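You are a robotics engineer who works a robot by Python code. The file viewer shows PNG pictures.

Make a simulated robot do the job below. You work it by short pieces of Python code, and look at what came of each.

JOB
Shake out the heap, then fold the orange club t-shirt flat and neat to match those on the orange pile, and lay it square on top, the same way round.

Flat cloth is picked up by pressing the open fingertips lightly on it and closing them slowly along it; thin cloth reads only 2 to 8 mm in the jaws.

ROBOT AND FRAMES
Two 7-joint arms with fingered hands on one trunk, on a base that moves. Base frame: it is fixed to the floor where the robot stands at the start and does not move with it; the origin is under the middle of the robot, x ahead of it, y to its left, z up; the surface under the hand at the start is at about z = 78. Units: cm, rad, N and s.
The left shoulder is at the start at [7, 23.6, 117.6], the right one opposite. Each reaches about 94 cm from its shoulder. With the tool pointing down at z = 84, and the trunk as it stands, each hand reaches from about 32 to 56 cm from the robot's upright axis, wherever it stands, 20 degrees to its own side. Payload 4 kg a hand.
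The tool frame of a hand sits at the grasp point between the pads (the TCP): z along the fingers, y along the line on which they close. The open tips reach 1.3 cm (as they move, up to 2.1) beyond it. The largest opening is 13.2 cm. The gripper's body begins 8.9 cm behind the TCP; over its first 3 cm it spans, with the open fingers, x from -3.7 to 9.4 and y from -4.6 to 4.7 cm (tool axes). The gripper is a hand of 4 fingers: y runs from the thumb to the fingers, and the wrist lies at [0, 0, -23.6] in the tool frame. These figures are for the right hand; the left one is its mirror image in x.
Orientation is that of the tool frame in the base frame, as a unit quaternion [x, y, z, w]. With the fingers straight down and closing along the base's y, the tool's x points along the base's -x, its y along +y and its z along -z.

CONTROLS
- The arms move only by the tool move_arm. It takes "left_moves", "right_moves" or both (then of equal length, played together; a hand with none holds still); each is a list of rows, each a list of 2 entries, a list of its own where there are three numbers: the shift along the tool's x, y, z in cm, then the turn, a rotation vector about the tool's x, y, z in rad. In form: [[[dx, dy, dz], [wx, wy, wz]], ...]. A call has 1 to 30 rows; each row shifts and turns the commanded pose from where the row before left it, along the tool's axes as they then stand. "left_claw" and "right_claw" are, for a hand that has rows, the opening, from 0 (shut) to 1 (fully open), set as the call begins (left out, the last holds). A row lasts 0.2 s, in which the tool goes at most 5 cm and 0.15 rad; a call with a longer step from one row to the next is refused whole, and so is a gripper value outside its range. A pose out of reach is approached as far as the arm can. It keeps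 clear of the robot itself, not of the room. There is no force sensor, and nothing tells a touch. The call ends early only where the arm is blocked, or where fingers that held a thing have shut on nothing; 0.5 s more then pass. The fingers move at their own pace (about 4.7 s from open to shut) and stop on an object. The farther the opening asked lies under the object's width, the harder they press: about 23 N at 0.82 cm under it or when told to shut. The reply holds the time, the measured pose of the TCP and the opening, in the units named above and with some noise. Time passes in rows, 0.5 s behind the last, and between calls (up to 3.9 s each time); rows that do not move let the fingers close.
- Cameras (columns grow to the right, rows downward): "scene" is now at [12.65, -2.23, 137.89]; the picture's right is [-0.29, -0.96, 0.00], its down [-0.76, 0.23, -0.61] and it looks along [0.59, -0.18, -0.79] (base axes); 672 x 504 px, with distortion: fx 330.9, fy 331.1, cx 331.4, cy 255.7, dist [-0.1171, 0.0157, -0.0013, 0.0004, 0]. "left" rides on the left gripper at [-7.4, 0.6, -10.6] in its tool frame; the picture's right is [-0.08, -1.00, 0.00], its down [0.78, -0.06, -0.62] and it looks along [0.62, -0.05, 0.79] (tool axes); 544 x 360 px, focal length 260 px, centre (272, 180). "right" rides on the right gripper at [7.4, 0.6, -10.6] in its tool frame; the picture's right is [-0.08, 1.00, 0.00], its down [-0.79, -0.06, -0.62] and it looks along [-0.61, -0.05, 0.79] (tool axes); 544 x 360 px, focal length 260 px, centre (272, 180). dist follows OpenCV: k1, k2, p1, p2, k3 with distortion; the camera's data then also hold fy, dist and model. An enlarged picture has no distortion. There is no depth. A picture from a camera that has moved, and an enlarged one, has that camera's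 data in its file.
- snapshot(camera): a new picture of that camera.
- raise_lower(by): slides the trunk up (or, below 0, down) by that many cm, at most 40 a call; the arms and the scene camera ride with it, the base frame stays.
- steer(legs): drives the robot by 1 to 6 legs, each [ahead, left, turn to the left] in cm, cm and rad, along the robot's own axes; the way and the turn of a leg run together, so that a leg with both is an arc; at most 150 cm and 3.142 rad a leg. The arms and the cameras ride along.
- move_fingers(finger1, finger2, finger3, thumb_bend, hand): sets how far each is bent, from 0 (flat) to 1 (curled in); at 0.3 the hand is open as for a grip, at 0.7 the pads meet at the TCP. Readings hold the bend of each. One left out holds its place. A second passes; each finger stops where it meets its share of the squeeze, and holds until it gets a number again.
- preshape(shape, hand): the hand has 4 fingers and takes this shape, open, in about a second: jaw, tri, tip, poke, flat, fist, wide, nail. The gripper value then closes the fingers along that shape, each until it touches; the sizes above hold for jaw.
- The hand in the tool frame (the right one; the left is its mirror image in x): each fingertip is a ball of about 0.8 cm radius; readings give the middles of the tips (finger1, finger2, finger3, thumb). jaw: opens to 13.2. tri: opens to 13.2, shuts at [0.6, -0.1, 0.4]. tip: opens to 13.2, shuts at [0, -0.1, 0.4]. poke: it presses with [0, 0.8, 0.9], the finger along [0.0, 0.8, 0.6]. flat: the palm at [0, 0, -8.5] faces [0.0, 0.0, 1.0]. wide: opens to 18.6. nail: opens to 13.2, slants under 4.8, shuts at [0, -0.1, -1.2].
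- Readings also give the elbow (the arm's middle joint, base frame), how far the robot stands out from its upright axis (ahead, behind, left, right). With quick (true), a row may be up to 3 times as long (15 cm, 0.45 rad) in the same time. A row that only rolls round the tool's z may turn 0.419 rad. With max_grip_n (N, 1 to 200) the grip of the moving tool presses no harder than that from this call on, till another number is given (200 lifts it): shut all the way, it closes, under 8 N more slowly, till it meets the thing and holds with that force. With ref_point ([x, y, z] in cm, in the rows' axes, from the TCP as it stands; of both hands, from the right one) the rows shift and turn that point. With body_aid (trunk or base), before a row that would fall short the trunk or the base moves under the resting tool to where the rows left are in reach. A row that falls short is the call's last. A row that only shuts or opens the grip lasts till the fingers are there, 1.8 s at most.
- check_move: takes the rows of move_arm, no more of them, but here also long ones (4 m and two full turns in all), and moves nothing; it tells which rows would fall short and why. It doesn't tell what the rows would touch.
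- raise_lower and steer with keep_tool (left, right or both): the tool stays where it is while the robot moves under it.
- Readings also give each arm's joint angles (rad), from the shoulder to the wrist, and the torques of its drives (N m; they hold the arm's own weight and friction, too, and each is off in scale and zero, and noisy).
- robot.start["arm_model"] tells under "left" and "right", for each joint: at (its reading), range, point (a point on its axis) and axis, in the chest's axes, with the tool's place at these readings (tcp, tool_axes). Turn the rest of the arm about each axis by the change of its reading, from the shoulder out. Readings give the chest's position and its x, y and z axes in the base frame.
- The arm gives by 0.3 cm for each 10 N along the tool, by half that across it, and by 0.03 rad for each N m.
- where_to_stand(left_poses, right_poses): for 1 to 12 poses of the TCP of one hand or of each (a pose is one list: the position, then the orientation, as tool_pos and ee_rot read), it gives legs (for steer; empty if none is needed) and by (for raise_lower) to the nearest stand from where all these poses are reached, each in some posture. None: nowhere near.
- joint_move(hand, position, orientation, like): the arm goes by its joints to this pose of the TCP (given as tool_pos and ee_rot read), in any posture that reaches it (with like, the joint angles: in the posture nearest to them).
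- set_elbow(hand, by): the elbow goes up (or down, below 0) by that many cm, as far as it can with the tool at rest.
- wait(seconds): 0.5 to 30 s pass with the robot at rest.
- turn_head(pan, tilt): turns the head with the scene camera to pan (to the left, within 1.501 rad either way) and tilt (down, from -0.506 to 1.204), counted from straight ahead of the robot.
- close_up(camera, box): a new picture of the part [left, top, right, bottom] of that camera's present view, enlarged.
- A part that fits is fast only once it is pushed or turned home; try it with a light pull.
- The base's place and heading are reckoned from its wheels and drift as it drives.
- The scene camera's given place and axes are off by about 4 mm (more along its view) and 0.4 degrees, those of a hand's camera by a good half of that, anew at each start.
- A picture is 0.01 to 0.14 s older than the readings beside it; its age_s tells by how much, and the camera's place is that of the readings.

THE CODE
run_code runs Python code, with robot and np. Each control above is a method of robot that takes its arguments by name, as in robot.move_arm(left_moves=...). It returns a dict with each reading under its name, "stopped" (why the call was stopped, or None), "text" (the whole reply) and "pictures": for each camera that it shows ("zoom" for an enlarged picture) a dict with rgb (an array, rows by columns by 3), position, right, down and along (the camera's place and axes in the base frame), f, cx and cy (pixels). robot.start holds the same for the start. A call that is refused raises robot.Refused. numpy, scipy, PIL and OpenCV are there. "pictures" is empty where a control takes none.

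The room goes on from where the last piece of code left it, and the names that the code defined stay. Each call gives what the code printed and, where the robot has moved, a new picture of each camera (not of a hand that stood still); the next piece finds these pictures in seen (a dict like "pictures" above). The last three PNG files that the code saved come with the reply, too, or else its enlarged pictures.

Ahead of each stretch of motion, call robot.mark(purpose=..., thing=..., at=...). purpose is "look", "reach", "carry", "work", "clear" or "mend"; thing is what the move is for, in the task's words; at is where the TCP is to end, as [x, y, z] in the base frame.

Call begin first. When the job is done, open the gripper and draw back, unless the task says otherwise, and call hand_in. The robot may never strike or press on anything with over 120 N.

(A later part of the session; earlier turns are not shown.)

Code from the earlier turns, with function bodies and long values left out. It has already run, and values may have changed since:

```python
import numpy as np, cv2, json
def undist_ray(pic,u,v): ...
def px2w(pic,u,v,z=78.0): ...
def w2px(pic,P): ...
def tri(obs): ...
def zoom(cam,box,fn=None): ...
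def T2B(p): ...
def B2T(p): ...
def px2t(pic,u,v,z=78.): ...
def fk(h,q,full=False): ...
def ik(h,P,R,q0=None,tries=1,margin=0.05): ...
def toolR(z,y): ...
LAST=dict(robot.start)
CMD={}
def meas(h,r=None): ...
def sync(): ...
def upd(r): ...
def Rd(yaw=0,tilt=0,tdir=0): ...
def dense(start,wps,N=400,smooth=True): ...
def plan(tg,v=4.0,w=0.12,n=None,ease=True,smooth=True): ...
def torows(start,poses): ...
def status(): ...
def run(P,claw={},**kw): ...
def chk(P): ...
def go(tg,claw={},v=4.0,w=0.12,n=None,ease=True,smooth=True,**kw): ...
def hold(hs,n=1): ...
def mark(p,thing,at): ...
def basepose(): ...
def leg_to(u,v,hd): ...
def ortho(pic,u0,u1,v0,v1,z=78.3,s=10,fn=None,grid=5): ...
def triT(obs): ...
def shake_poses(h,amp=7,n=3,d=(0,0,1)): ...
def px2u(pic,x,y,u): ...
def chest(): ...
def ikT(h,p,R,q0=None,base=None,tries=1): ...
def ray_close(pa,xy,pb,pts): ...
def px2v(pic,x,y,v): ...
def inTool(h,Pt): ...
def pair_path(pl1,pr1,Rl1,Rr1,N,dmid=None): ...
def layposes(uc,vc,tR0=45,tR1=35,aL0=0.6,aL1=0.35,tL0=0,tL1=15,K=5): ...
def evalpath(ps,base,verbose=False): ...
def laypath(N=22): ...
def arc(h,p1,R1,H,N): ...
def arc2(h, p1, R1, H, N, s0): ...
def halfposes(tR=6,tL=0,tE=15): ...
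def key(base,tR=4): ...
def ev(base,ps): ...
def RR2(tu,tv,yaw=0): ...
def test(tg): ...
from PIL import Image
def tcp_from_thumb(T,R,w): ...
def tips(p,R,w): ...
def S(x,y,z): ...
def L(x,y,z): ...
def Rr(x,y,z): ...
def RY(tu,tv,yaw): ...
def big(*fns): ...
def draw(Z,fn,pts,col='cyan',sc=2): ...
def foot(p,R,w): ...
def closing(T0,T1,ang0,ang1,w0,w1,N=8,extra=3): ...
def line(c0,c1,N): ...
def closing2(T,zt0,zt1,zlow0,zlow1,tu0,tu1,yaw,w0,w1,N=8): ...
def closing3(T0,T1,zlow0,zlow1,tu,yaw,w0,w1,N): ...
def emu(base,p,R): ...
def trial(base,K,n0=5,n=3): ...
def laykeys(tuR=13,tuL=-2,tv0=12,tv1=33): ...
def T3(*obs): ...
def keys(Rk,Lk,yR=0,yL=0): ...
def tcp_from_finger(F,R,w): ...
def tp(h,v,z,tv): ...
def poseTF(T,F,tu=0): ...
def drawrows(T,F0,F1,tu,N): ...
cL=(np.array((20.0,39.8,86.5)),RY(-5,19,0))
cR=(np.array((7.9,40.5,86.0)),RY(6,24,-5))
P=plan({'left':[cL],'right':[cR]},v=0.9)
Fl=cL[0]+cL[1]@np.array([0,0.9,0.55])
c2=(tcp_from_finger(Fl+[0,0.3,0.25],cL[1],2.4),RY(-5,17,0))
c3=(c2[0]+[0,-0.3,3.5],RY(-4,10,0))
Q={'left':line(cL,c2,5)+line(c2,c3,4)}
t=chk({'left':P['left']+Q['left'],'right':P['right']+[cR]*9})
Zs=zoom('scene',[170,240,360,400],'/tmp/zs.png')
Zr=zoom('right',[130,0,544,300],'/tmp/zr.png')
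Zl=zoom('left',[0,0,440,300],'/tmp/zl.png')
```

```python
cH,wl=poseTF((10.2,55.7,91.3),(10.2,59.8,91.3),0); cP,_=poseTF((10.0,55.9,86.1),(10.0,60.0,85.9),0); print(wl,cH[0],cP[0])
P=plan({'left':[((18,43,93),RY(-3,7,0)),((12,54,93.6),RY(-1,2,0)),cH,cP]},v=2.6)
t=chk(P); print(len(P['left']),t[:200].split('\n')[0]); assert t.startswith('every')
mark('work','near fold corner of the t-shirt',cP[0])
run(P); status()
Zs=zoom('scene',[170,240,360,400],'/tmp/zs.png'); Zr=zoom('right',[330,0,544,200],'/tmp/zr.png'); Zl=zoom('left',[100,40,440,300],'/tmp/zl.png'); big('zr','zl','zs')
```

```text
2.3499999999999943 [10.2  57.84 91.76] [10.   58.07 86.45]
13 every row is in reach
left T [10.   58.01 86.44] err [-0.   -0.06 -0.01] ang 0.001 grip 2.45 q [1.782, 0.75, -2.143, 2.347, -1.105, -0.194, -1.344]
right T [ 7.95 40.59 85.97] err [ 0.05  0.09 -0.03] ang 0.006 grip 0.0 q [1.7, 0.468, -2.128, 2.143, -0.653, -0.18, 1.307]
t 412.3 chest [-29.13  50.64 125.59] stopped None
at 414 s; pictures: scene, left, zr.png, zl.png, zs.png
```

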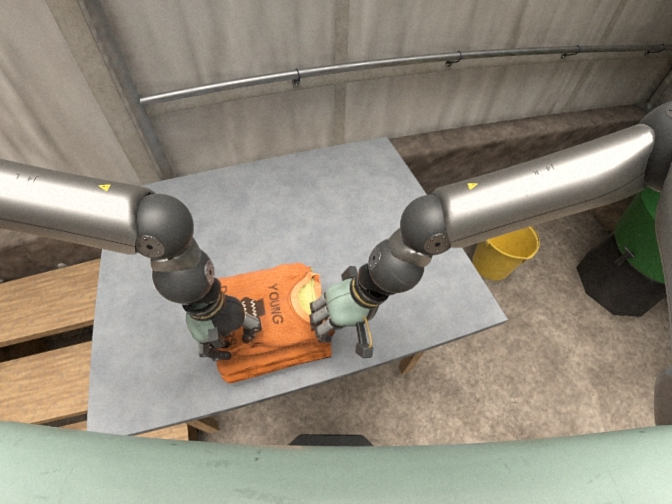

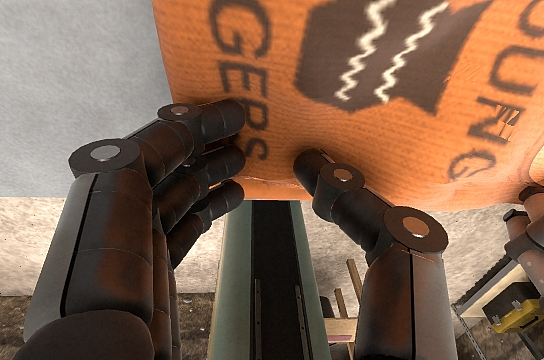

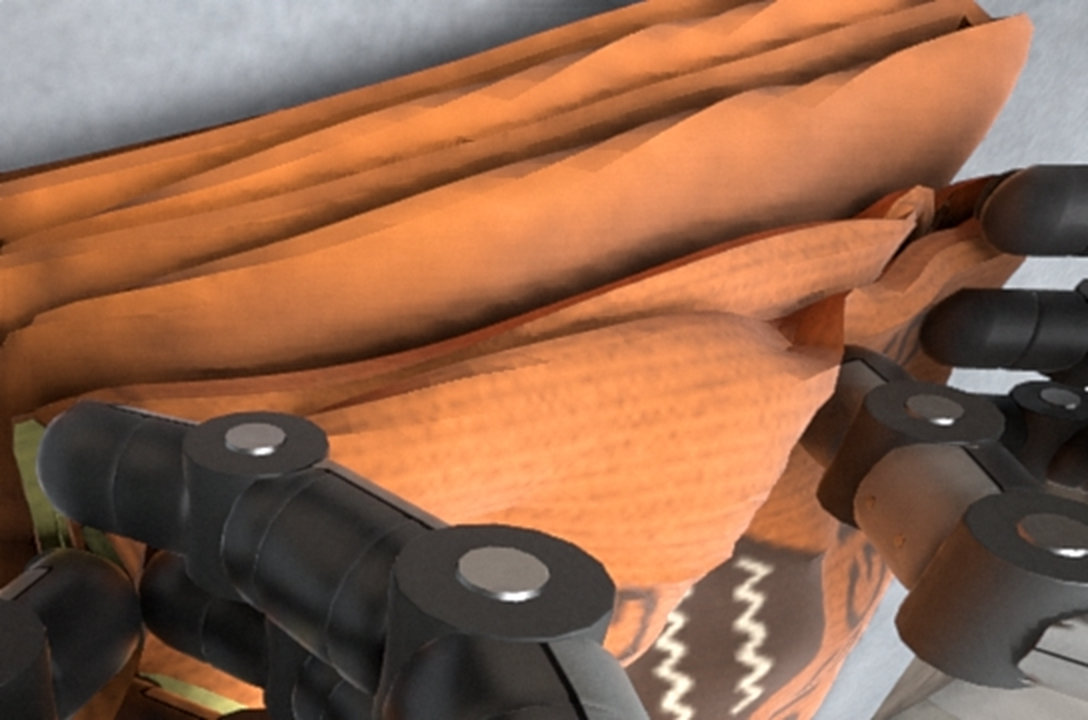

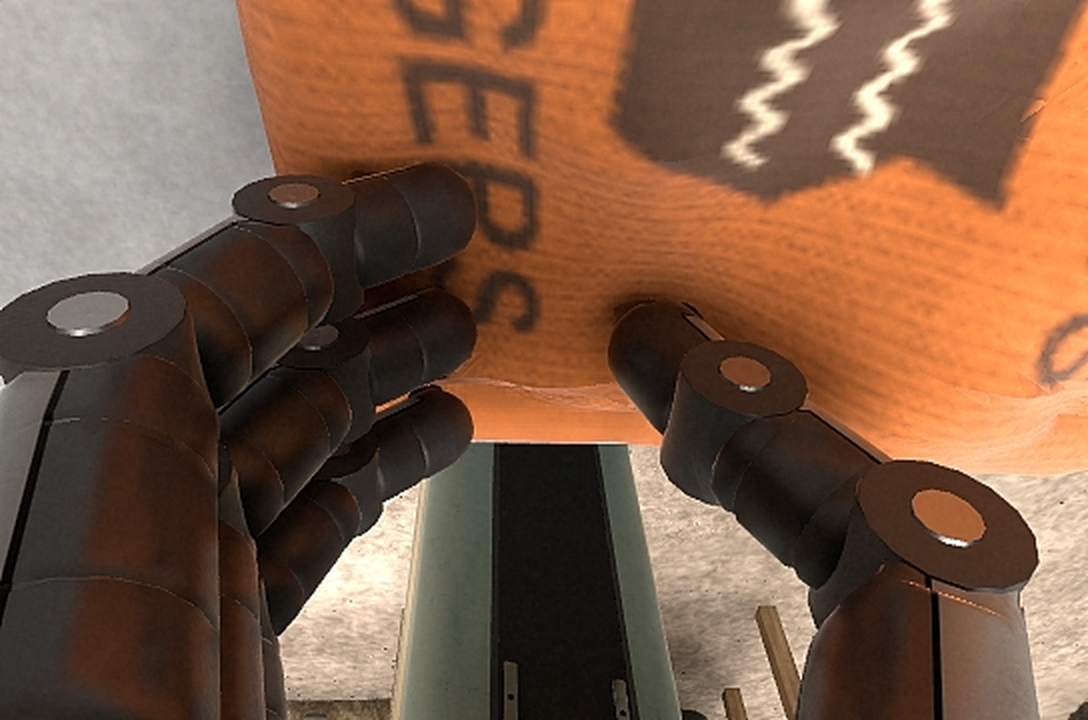

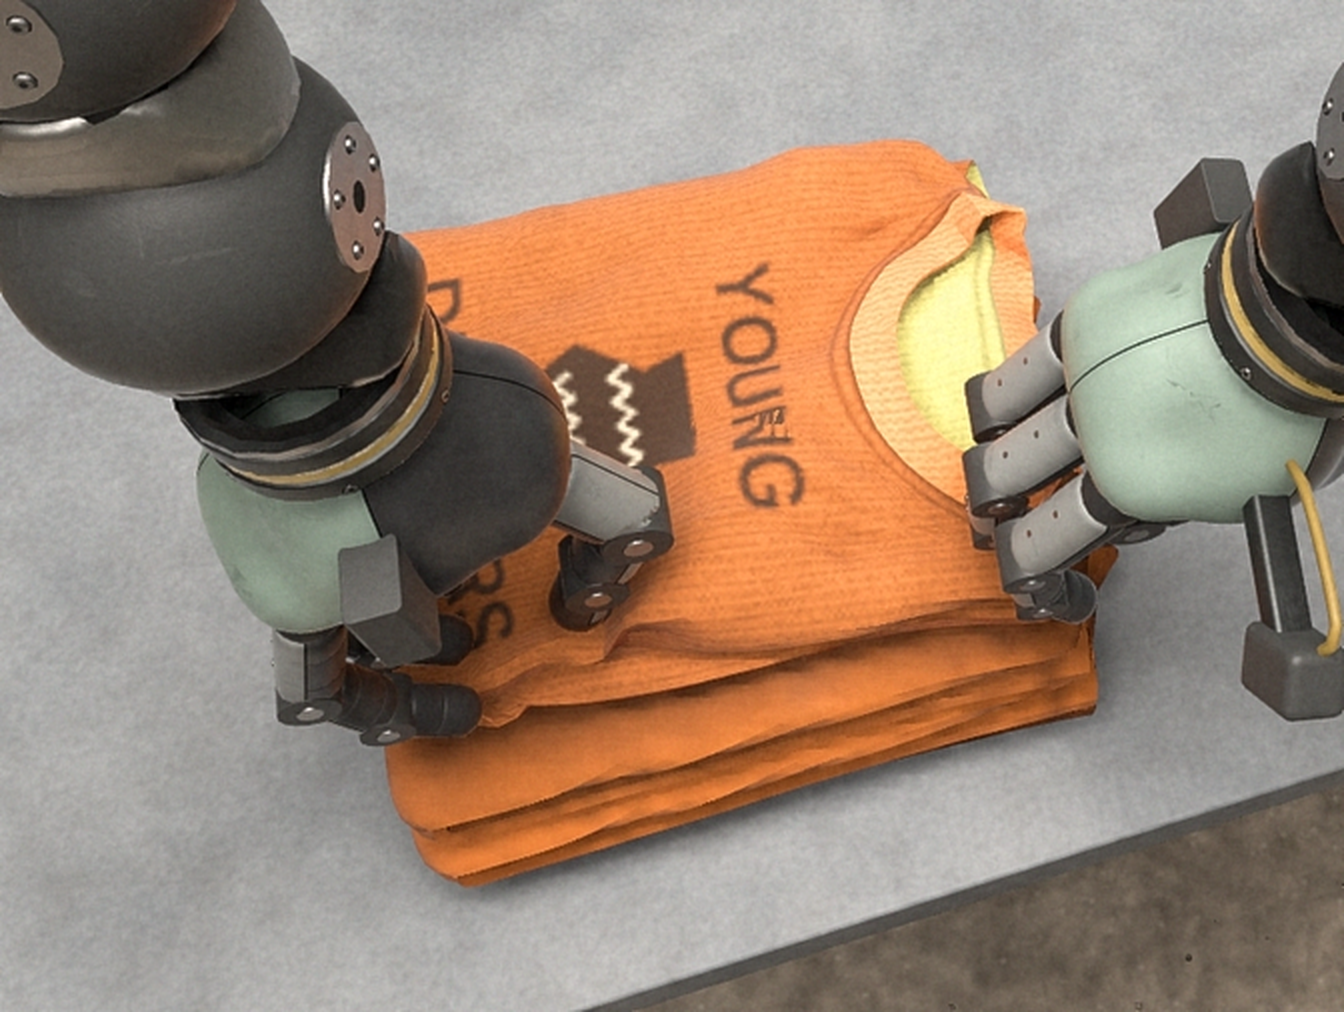

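```python
p,R=CMD['left']
P={'left':line((p,R),(p+[-0.1,0.1,-0.5],R),2)+line((p+[-0.1,0.1,-0.5],R),(p+[-1.8,0.8,-0.55],R),4)}
t=chk(P); print(t[:200].split('\n')[0]); assert t.startswith('every')
run(P); status()
print({k:LAST[k] for k in LAST if 'finger' in k})
Zs=zoom('scene',[170,240,360,400],'/tmp/zs.png'); Zr=zoom('right',[330,0,544,200],'/tmp/zr.png'); Zl=zoom('left',[100,40,440,300],'/tmp/zl.png'); big('zr','zl','zs')
```

```text
every row is in reach
left T [ 8.21 58.81 85.88] err [ 0.01 -0.05 -0.02] ang 0.004 grip 2.48 q [1.761, 0.764, -2.155, 2.398, -1.105, -0.244, -1.319]
right T [ 7.93 40.62 85.98] err [ 0.03  0.12 -0.02] ang 0.006 grip 0.0 q [1.7, 0.468, -2.128, 2.143, -0.653, -0.18, 1.307]
t 415.4 chest [-29.14  50.69 125.59] stopped None
{'left_fingertips': [[-2.31, 2.0, 0.57], [0.03, 2.04, 0.53], [2.24, 1.98, 0.47], [0.03, -2.21, 0.31]], 'right_fingertips': [[2.25, -0.06, 0.33], [-0.04, 1.28, 0.5], [-2.31, 0.24, 0.29], [-0.01, -0.49, 0.22]]}
at 417 s; pictures: scene, left, zr.png, zl.png, zs.png
```

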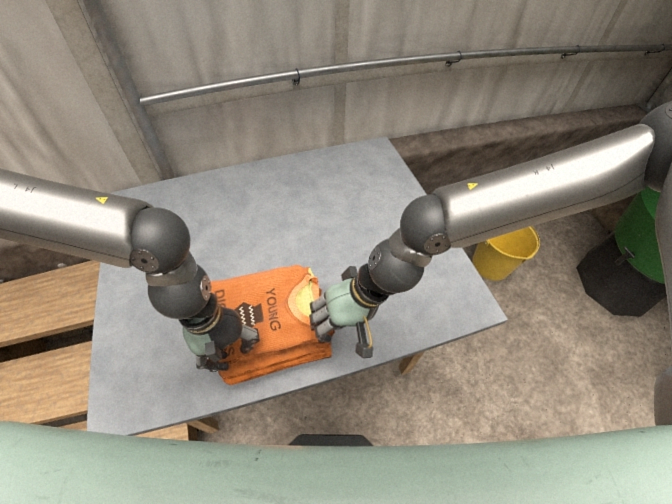

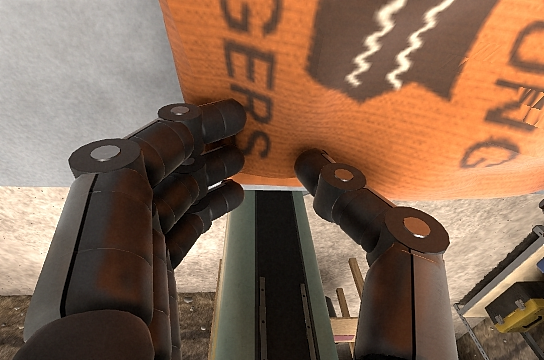

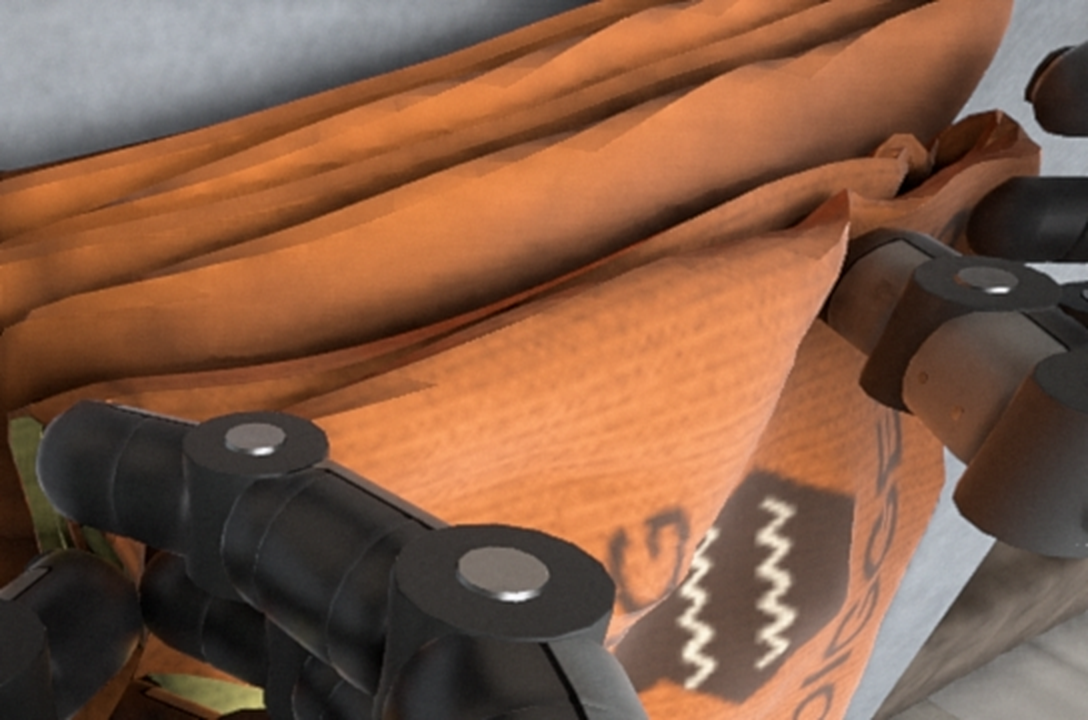

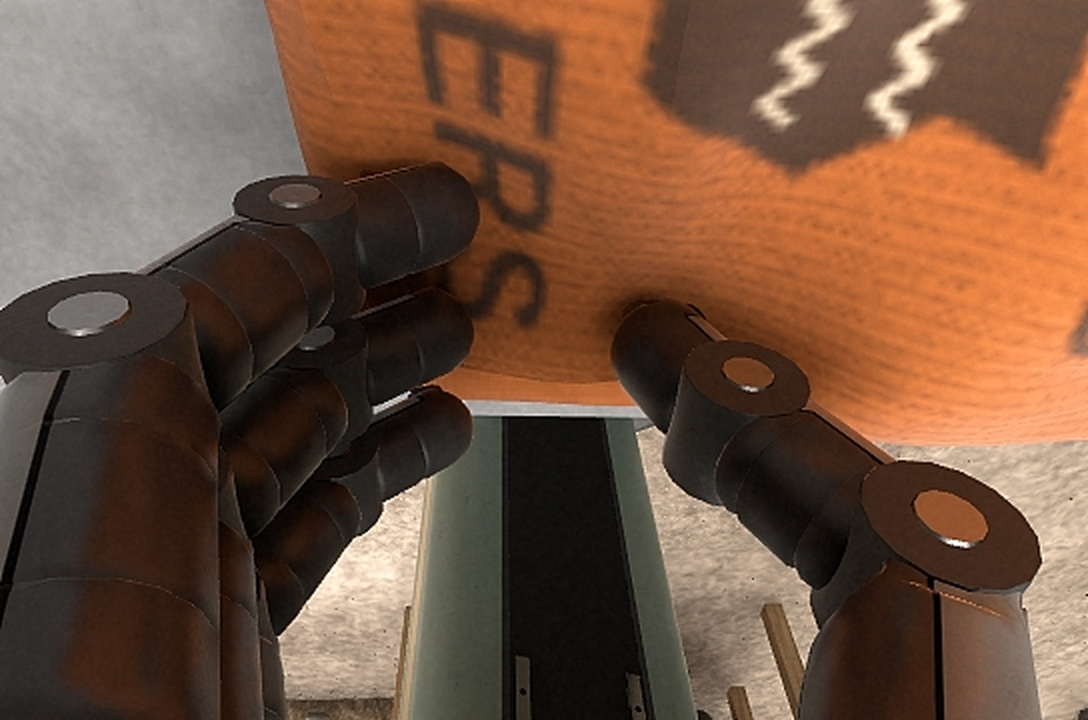

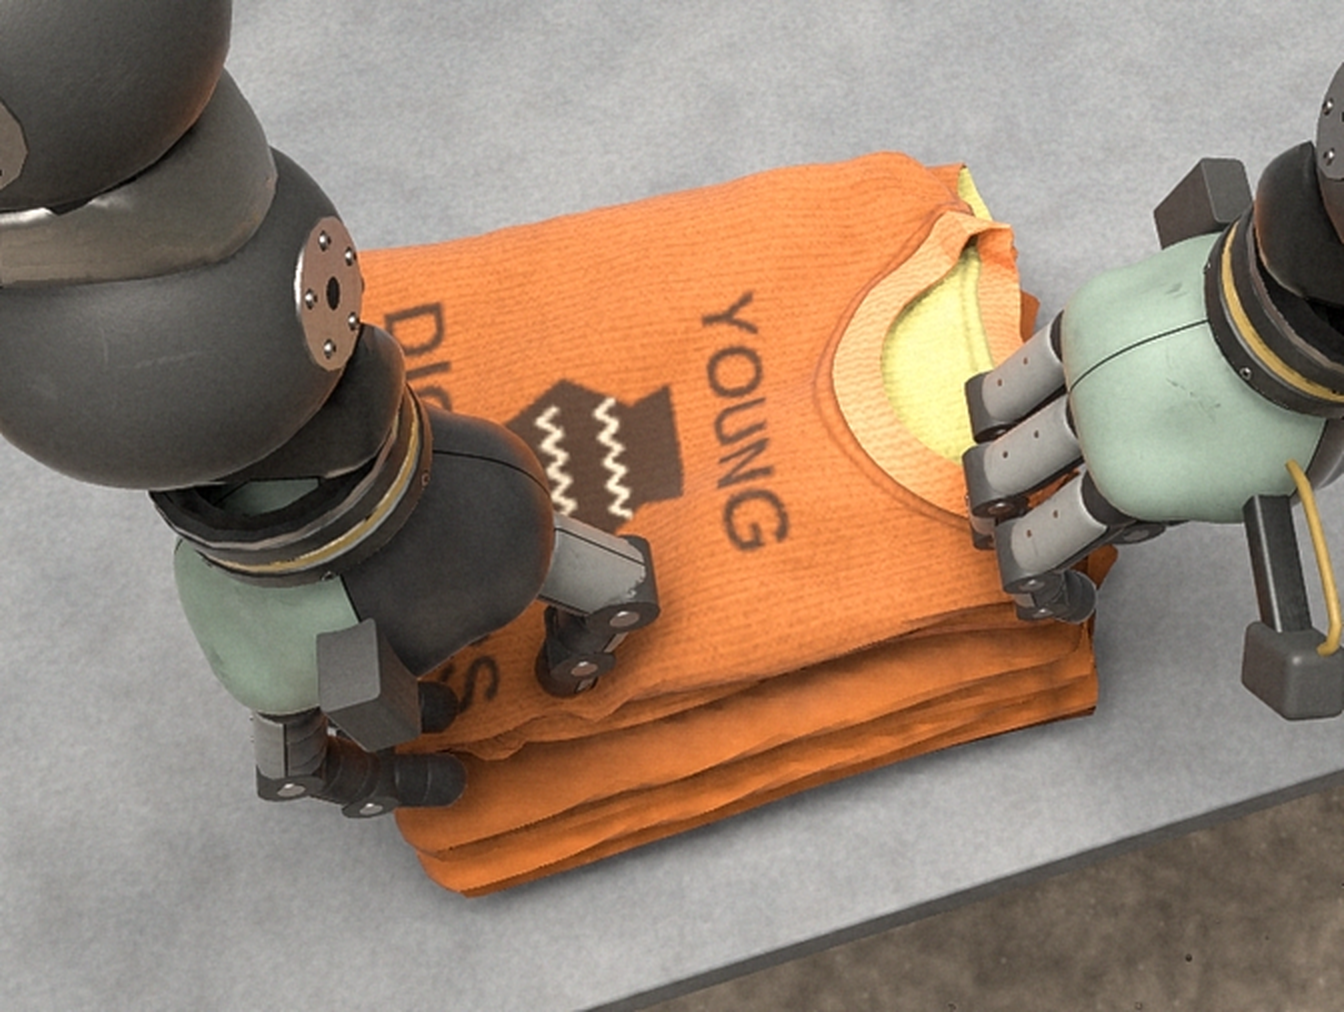

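```python
p,R=CMD['left']
P=plan({'left':[(p+[0,0,4],R),(p+[2.5,4,8.5],RY(0,-8,0))]},v=2.0)
t=chk(P); print(t[:200].split('\n')[0]); assert t.startswith('every')
mark('clear','near fold corner of the t-shirt',P['left'][-1][0])
run(P); status()
Zs=zoom('scene',[170,240,360,400],'/tmp/zs.png'); Zr=zoom('right',[330,0,544,200],'/tmp/zr.png'); Zl=zoom('left',[200,0,544,240],'/tmp/zl.png'); big('zr','zl','zs')
```

```text
every row is in reach
left T [10.7  62.85 94.33] err [-0.   -0.02 -0.07] ang 0.003 grip 2.41 q [2.011, 1.087, -2.091, 2.494, -1.201, 0.007, -1.491]
right T [ 7.96 40.63 85.97] err [ 0.06  0.13 -0.03] ang 0.007 grip 0.0 q [1.698, 0.468, -2.128, 2.143, -0.653, -0.178, 1.306]
t 423.3 chest [-29.15  50.72 125.61] stopped None
at 423 s; pictures: scene, left, zr.png, zl.png, zs.png
```

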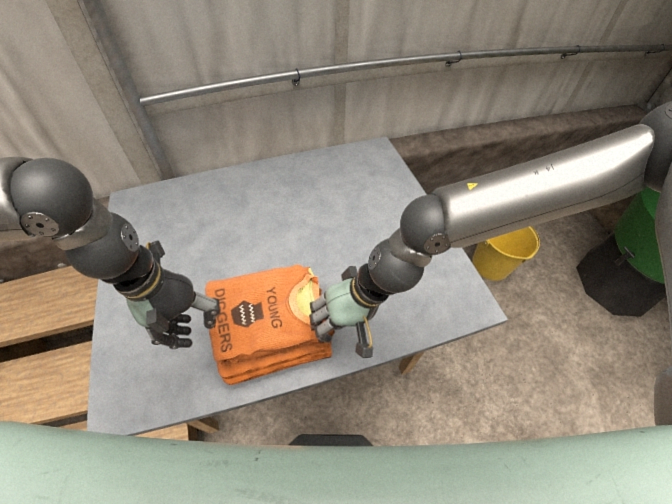

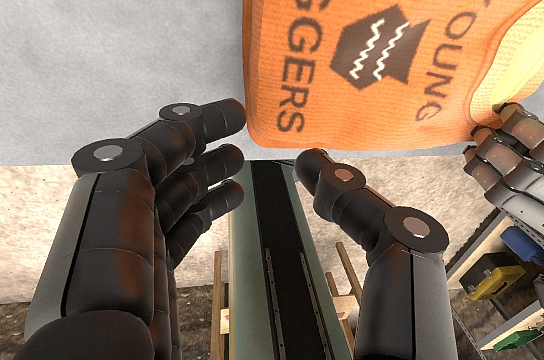

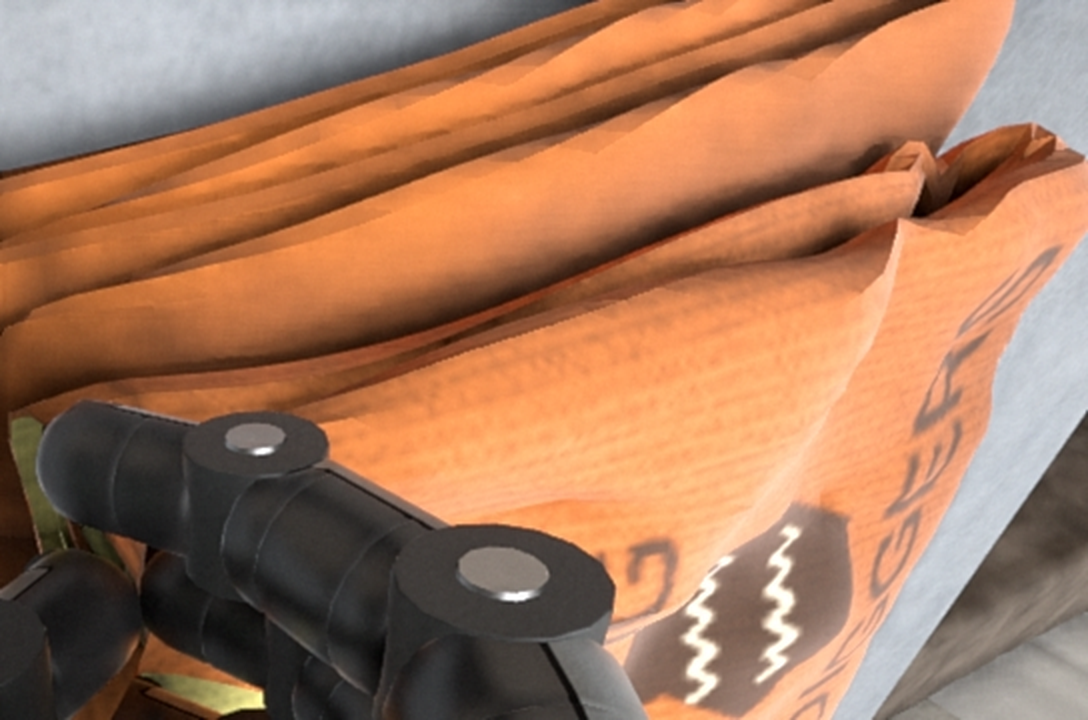

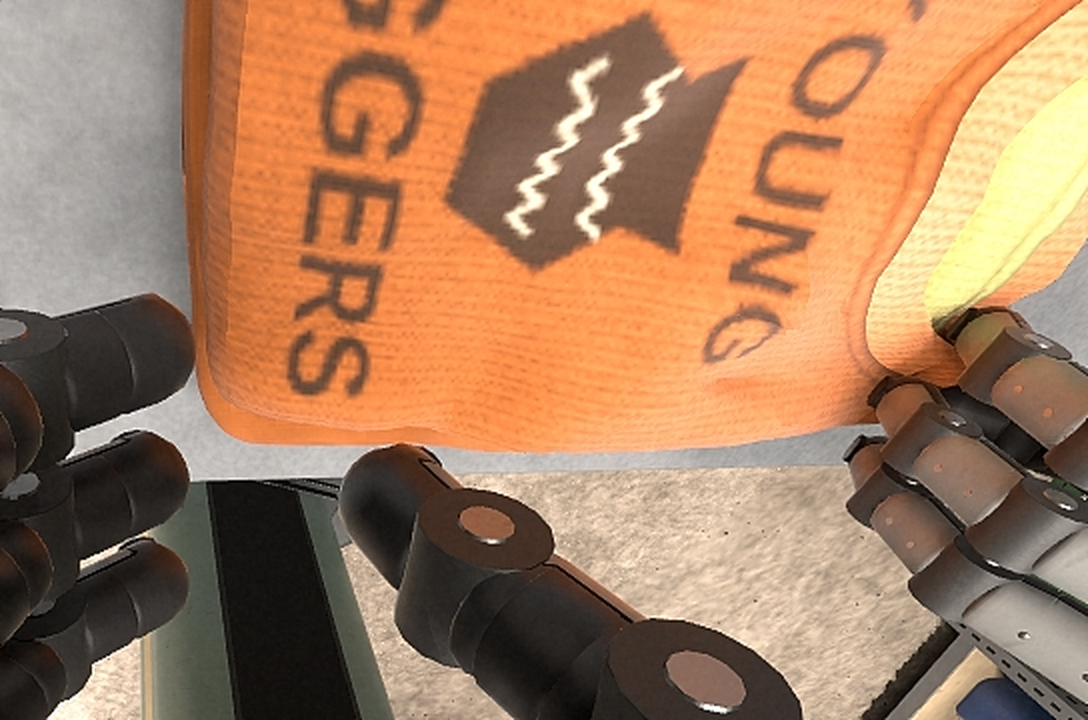

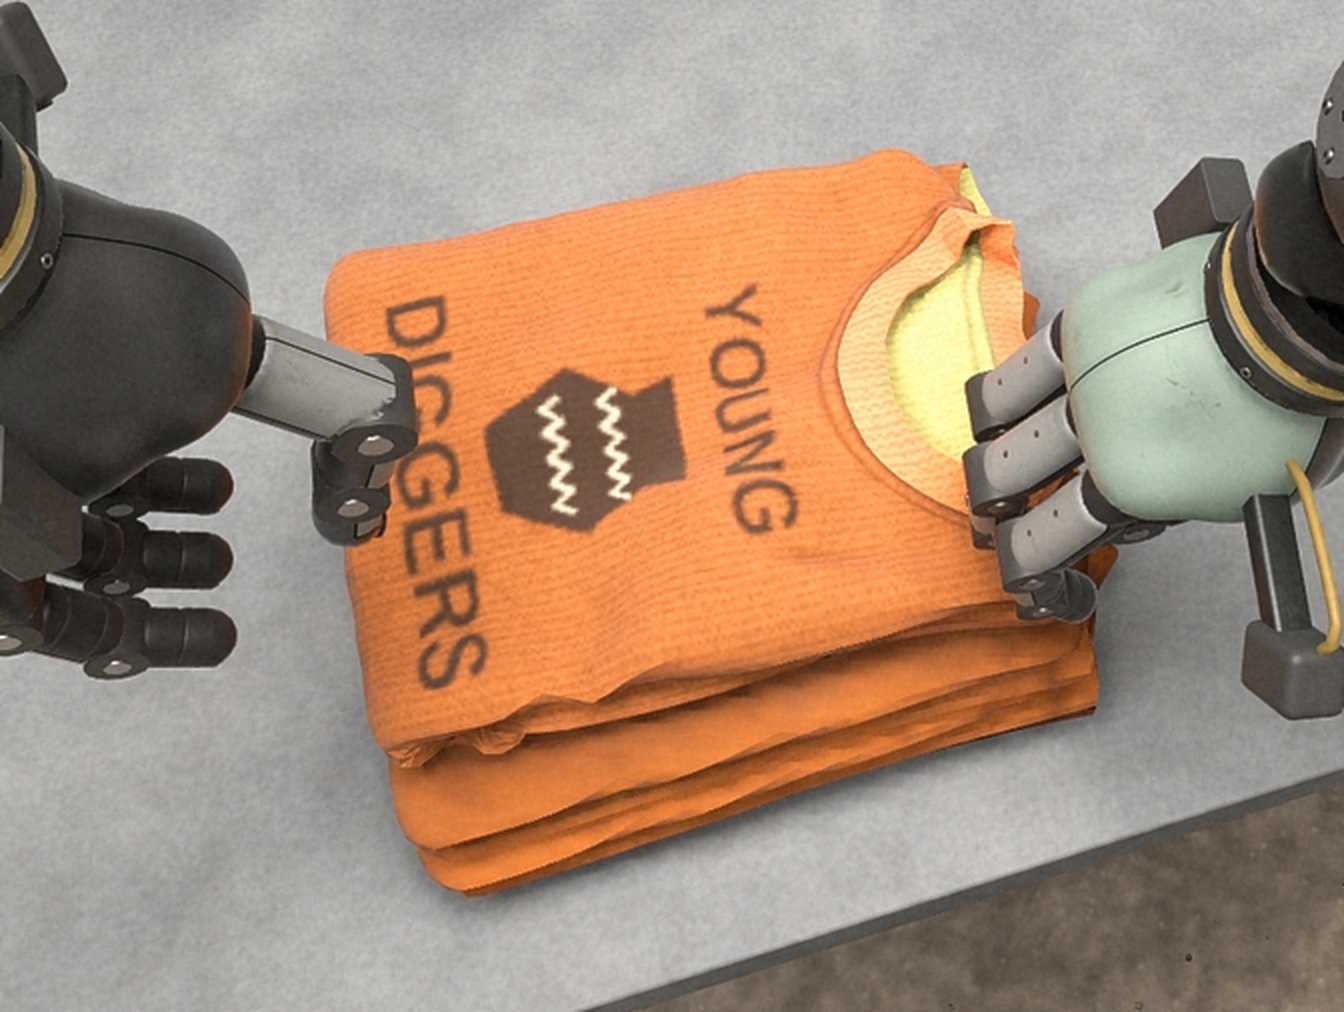

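```python
p,R=CMD['right']
F=p+R@np.array([0,1.2,0.5])
c2=(tcp_from_finger(F+[0,0.1,0.3],R,2.4),R); c3=(c2[0]+[0,-2.2,1.3],RY(6,20,-4)); c4=(c2[0]+[0,-6.5,4.5],RY(5,12,0))
sv=CMD['right']; CMD['right']=c2; B=plan({'right':[c3,c4]},v=1.6); CMD['right']=sv
Q={'right':line((p,R),c2,5)+B['right']}
t=chk(Q); print(t[:200].split('\n')[0]); assert t.startswith('every')
mark('clear','collar of the folded t-shirt',c4[0])
run(Q,claw={'right':2.4/13.2}); status()
Zs=zoom('scene',[170,240,360,400],'/tmp/zs.png'); Zr=zoom('right',[230,0,544,260],'/tmp/zr.png'); Zl=zoom('left',[200,0,544,240],'/tmp/zl.png'); big('zr','zl','zs')
```

```text
every row is in reach
left T [10.68 62.86 94.35] err [-0.02 -0.01 -0.05] ang 0.002 grip 2.41 q [2.012, 1.089, -2.089, 2.496, -1.203, 0.012, -1.491]
right T [ 7.87 33.37 90.45] err [-0.   -0.02 -0.04] ang 0.005 grip 2.38 q [1.909, 0.497, -2.14, 2.189, -0.853, -0.01, 1.311]
t 426.8 chest [-29.14  50.74 125.54] stopped None
at 427 s; pictures: scene, right, zr.png, zl.png, zs.png
```

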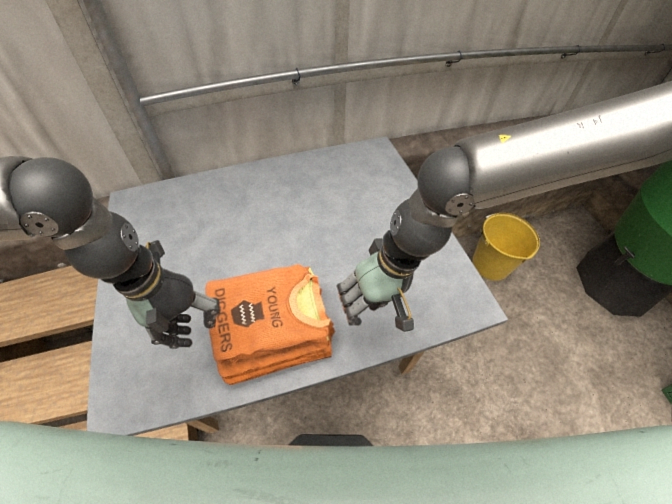

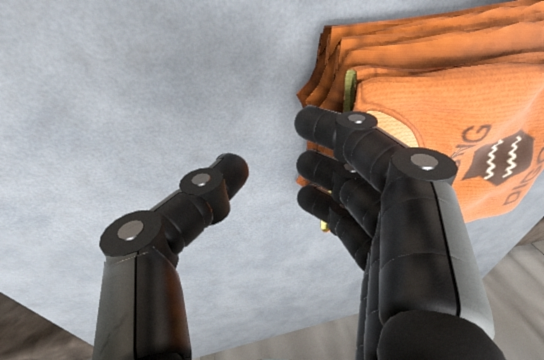

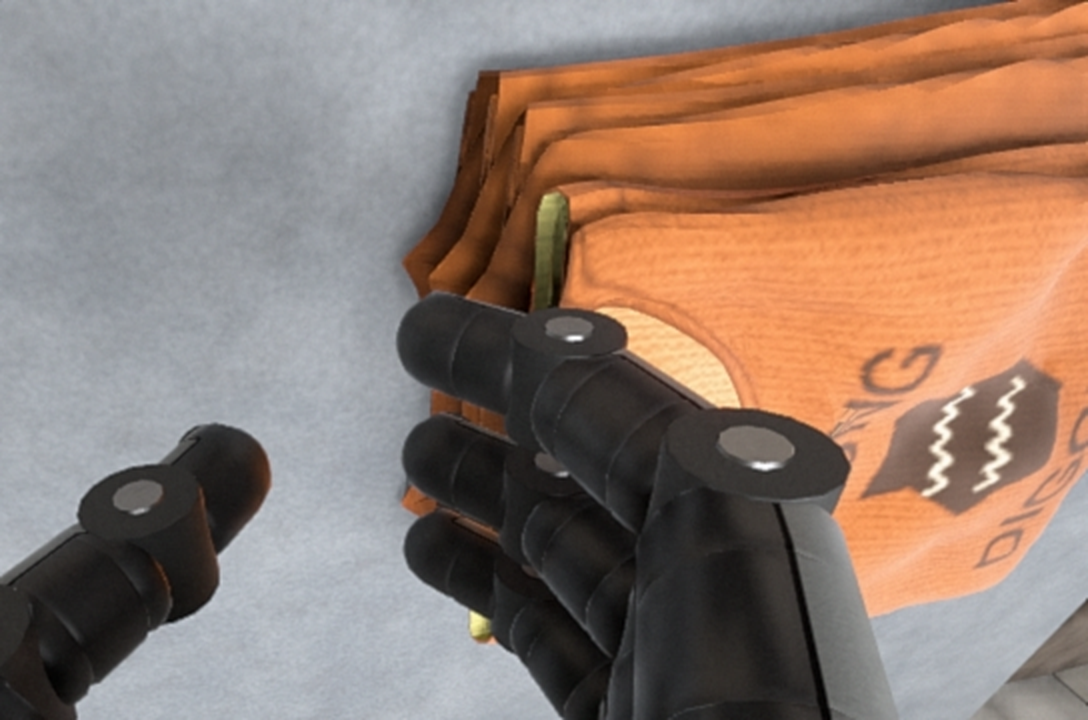

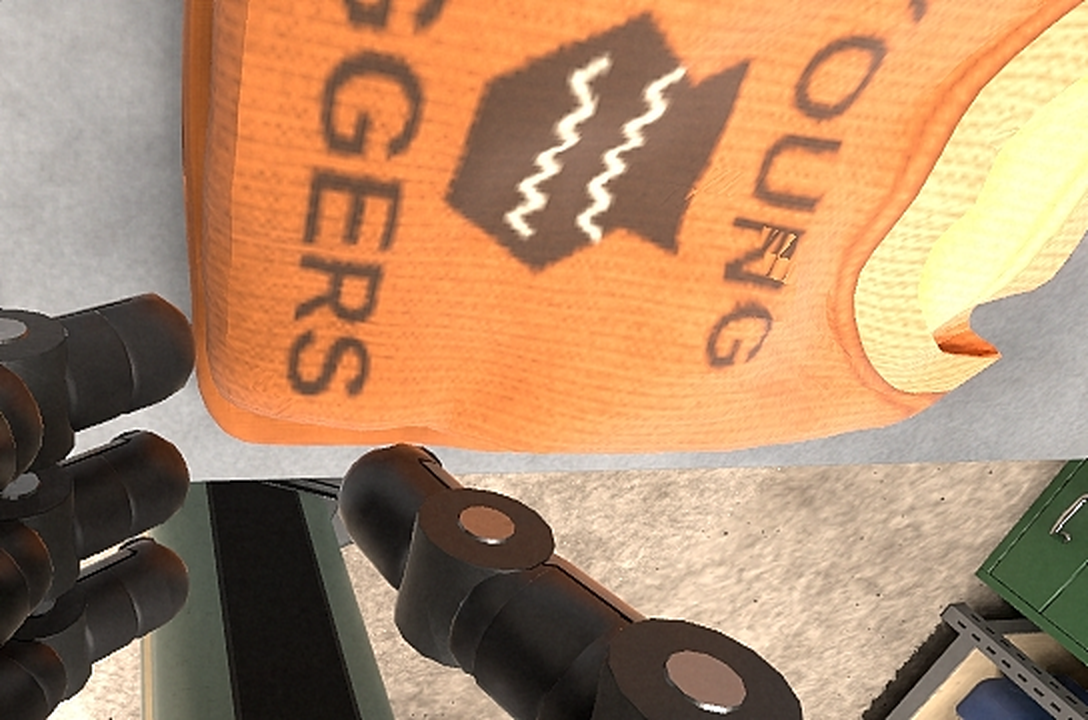

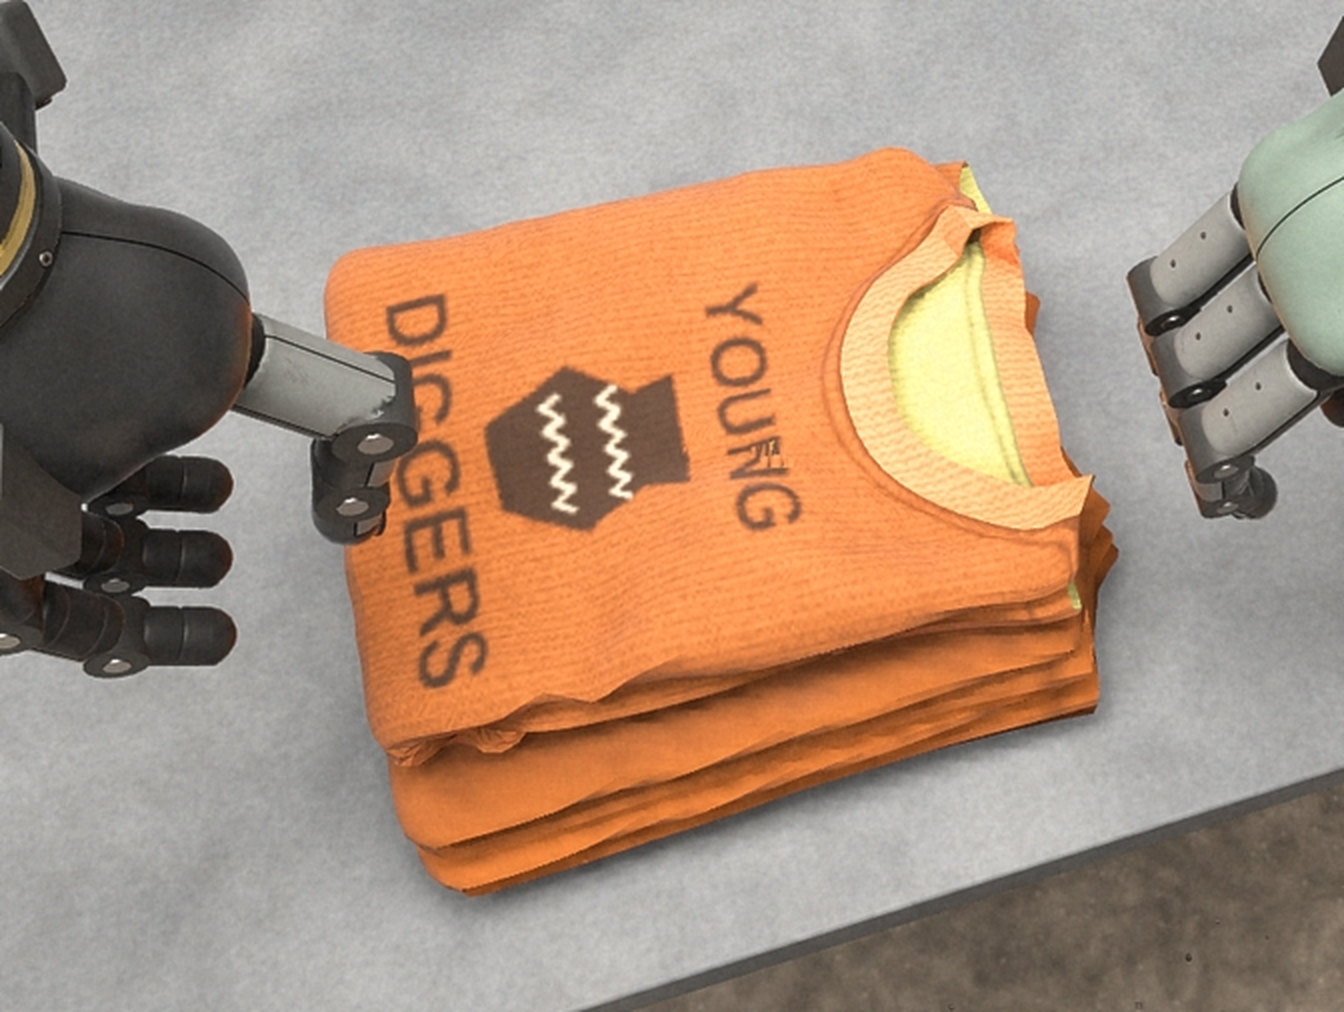

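```python
pts={
'vase top far':[(Zs,671,376),(Zl,750,60),(Zr,862,498)],
'vase top near':[(Zs,691,481),(Zl,677,252),(Zr,889,425)],
'vase belly far':[(Zs,568,366),(Zl,650,12),(Zr,953,515)],
'vase belly near':[(Zs,590,531),(Zl,535,270),(Zr,1030,360)],
'vase foot near':[(Zs,499,512),(Zl,445,198),(Zr,1061,381)],
'S':[(Zs,425,683),(Zl,293,385)],
'G':[(Zs,745,520),(Zl,712,358),(Zr,935,348)],
'near collar tip':[(Zs,1093,476),(Zl,1001,355)],
'near shoulder':[(Zs,1068,580),(Zr,578,232)],
'collar low':[(Zs,840,375),(Zl,925,190)],
'Y':[(Zs,707,313),(Zl,915,15)],
}
for k,o in pts.items(): print(k,T3(*o))
o=ortho(Zs,0,32,34,70,z=86.3,s=30,fn='/tmp/o1.png')
Z1=zoom('scene',[285,255,345,345],'/tmp/z1.png'); big('z1')
```

```text
vase top far (array([16.6, 51.7, 86.5]), array([0.4 , 0.07, 0.33]))
vase top near (array([12.8, 51.5, 86.4]), array([0.68, 0.4 , 1.02]))
vase belly far (array([17.3, 54.8, 87.3]), array([0.34, 0.03, 0.35]))
vase belly near (array([11.9, 55.1, 86.3]), array([0.36, 0.06, 0.41]))
vase foot near (array([13.5, 57.8, 86. ]), array([0.33, 0.12, 0.37]))
S (array([ 8.3, 60.9, 85.8]), array([0.01, 0.01]))
G (array([10.2, 50.2, 87.4]), array([0.32, 0.17, 0.33]))
near collar tip (array([ 9.3, 39.2, 85.8]), array([0.33, 0.33]))
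near shoulder (array([ 6.9, 40.9, 84.1]), array([0.39, 0.39]))
collar low (array([14.3, 46.4, 87.3]), array([0.12, 0.12]))
Y (array([17.5, 50.1, 88.3]), array([0.33, 0.33]))
at 427 s; pictures: o1.png, z1.png
```

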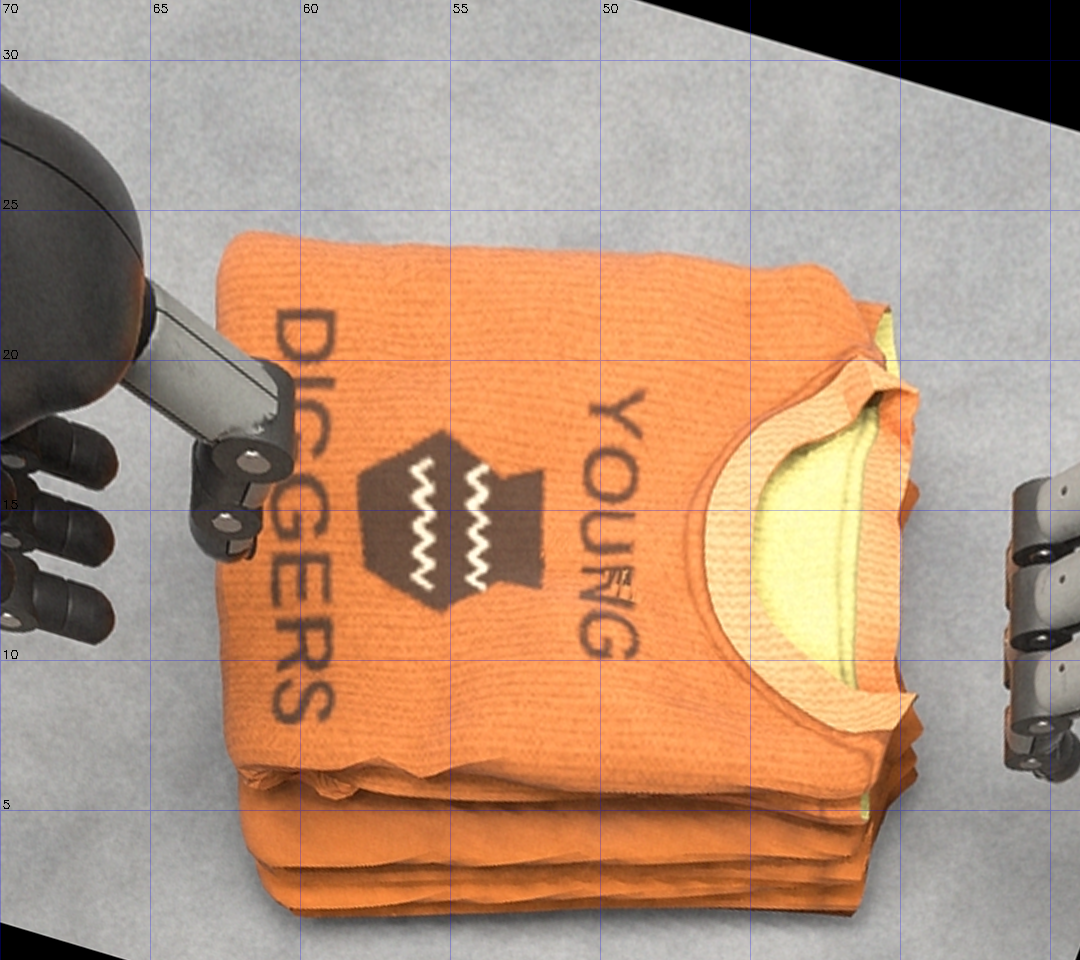

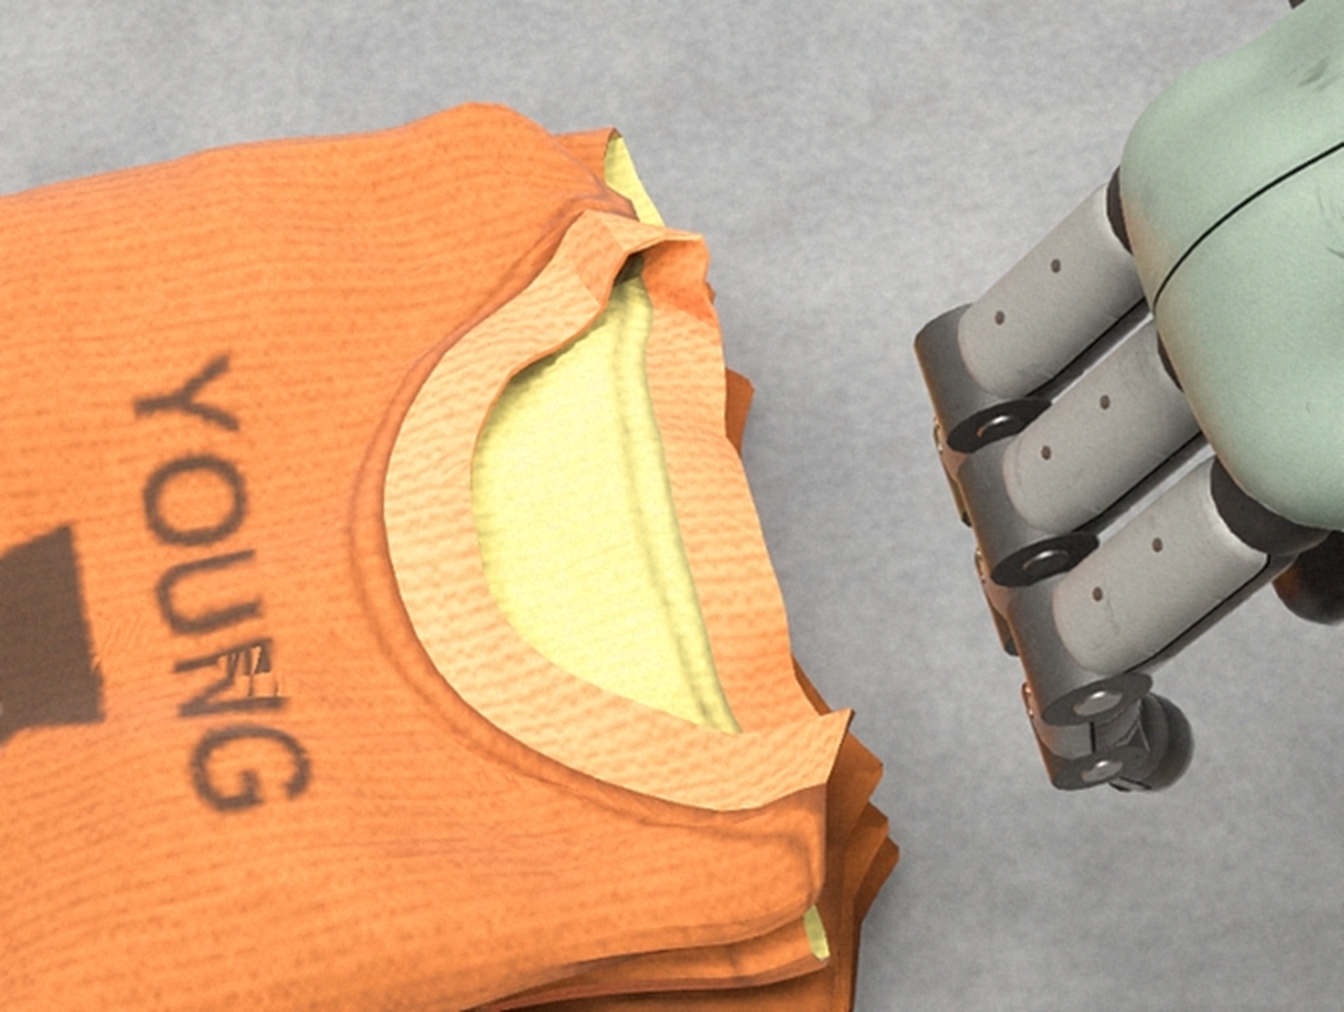

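```python
ZS=zoom('scene',[200,255,340,370]); ZL=zoom('left',[240,0,544,200]); ZR=zoom('right',[330,40,544,240])
from scipy.ndimage import gaussian_filter, uniform_filter
zs=np.arange(84,90,0.2); s=12
def g(im):
    x=im.astype(float).mean(2); return gaussian_filter(x,0.8)-gaussian_filter(x,6)
def ncc(a,b,w=30):
    return uniform_filter(a*b,w)/np.sqrt(uniform_filter(a*a,w)*uniform_filter(b*b,w)+1e-6)
C1=[];C2=[]
for z in zs:
    a=g(ortho(ZS,5,25,38,64,z=z,s=s,grid=0)); b=g(ortho(ZL,5,25,38,64,z=z,s=s,grid=0)); c=g(ortho(ZR,5,25,38,64,z=z,s=s,grid=0))
    C1.append(ncc(a,b)); C2.append(ncc(a,c))
for nm,C in(('scene-left',np.array(C1)),('scene-right',np.array(C2))):
    print(nm); print('     '+' '.join('%5d'%v for v in range(62,39,-2)))
    for u in range(21,6,-2):
        row=[]
        for v in range(62,39,-2):
            c=C[:,int((25-u)*s),int((64-v)*s)]; i=c.argmax(); row.append('%5.1f'%zs[i] if c[i]>0.6 else '    .')
        print('%4d '%u+' '.join(row))
Image.fromarray(ZR['rgb']).resize((ZR['rgb'].shape[1]*2,ZR['rgb'].shape[0]*2)).save('/tmp/zr.png')
```

```text
scene-left
        62    60    58    56    54    52    50    48    46    44    42    40
  21     .     .     .     .     .     .     .     .     .     .     .     .
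  19     .     .     .     .     .     .     .     .     .     .     .     .
  17     .     .     .     .     .     .     .     .     .     .     .     .
  15     .     .  87.0     .     .  86.8     .     .     .     .     .     .
  13     .  86.0  86.2     .     .     .     .     .     .     .     .     .
  11     .     .  85.8     .  86.2     .     .     .     .     .     .     .
   9     .     .  86.0     .     .     .     .     .     .     .     .     .
   7     .     .     .     .     .     .  86.2     .     .     .     .     .
scene-right
        62    60    58    56    54    52    50    48    46    44    42    40
  21     .     .  89.4     .     .     .     .     .     .     .     .     .
  19     .     .     .     .     .     .     .     .     .     .     .     .
  17     .     .     .     .     .     .     .     .     .     .     .     .
  15     .     .     .     .     .     .     .     .     .     .     .     .
  13     .     .     .     .     .     .     .     .     .     .     .     .
  11     .     .     .     .     .     .     .     .     .     .     .     .
   9     .     .     .     .     .     .     .     .     .     .     .     .
   7     .     .     .     .     .     .     .     .  87.2     .     .     .
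at 427 s; pictures: zr.png
```

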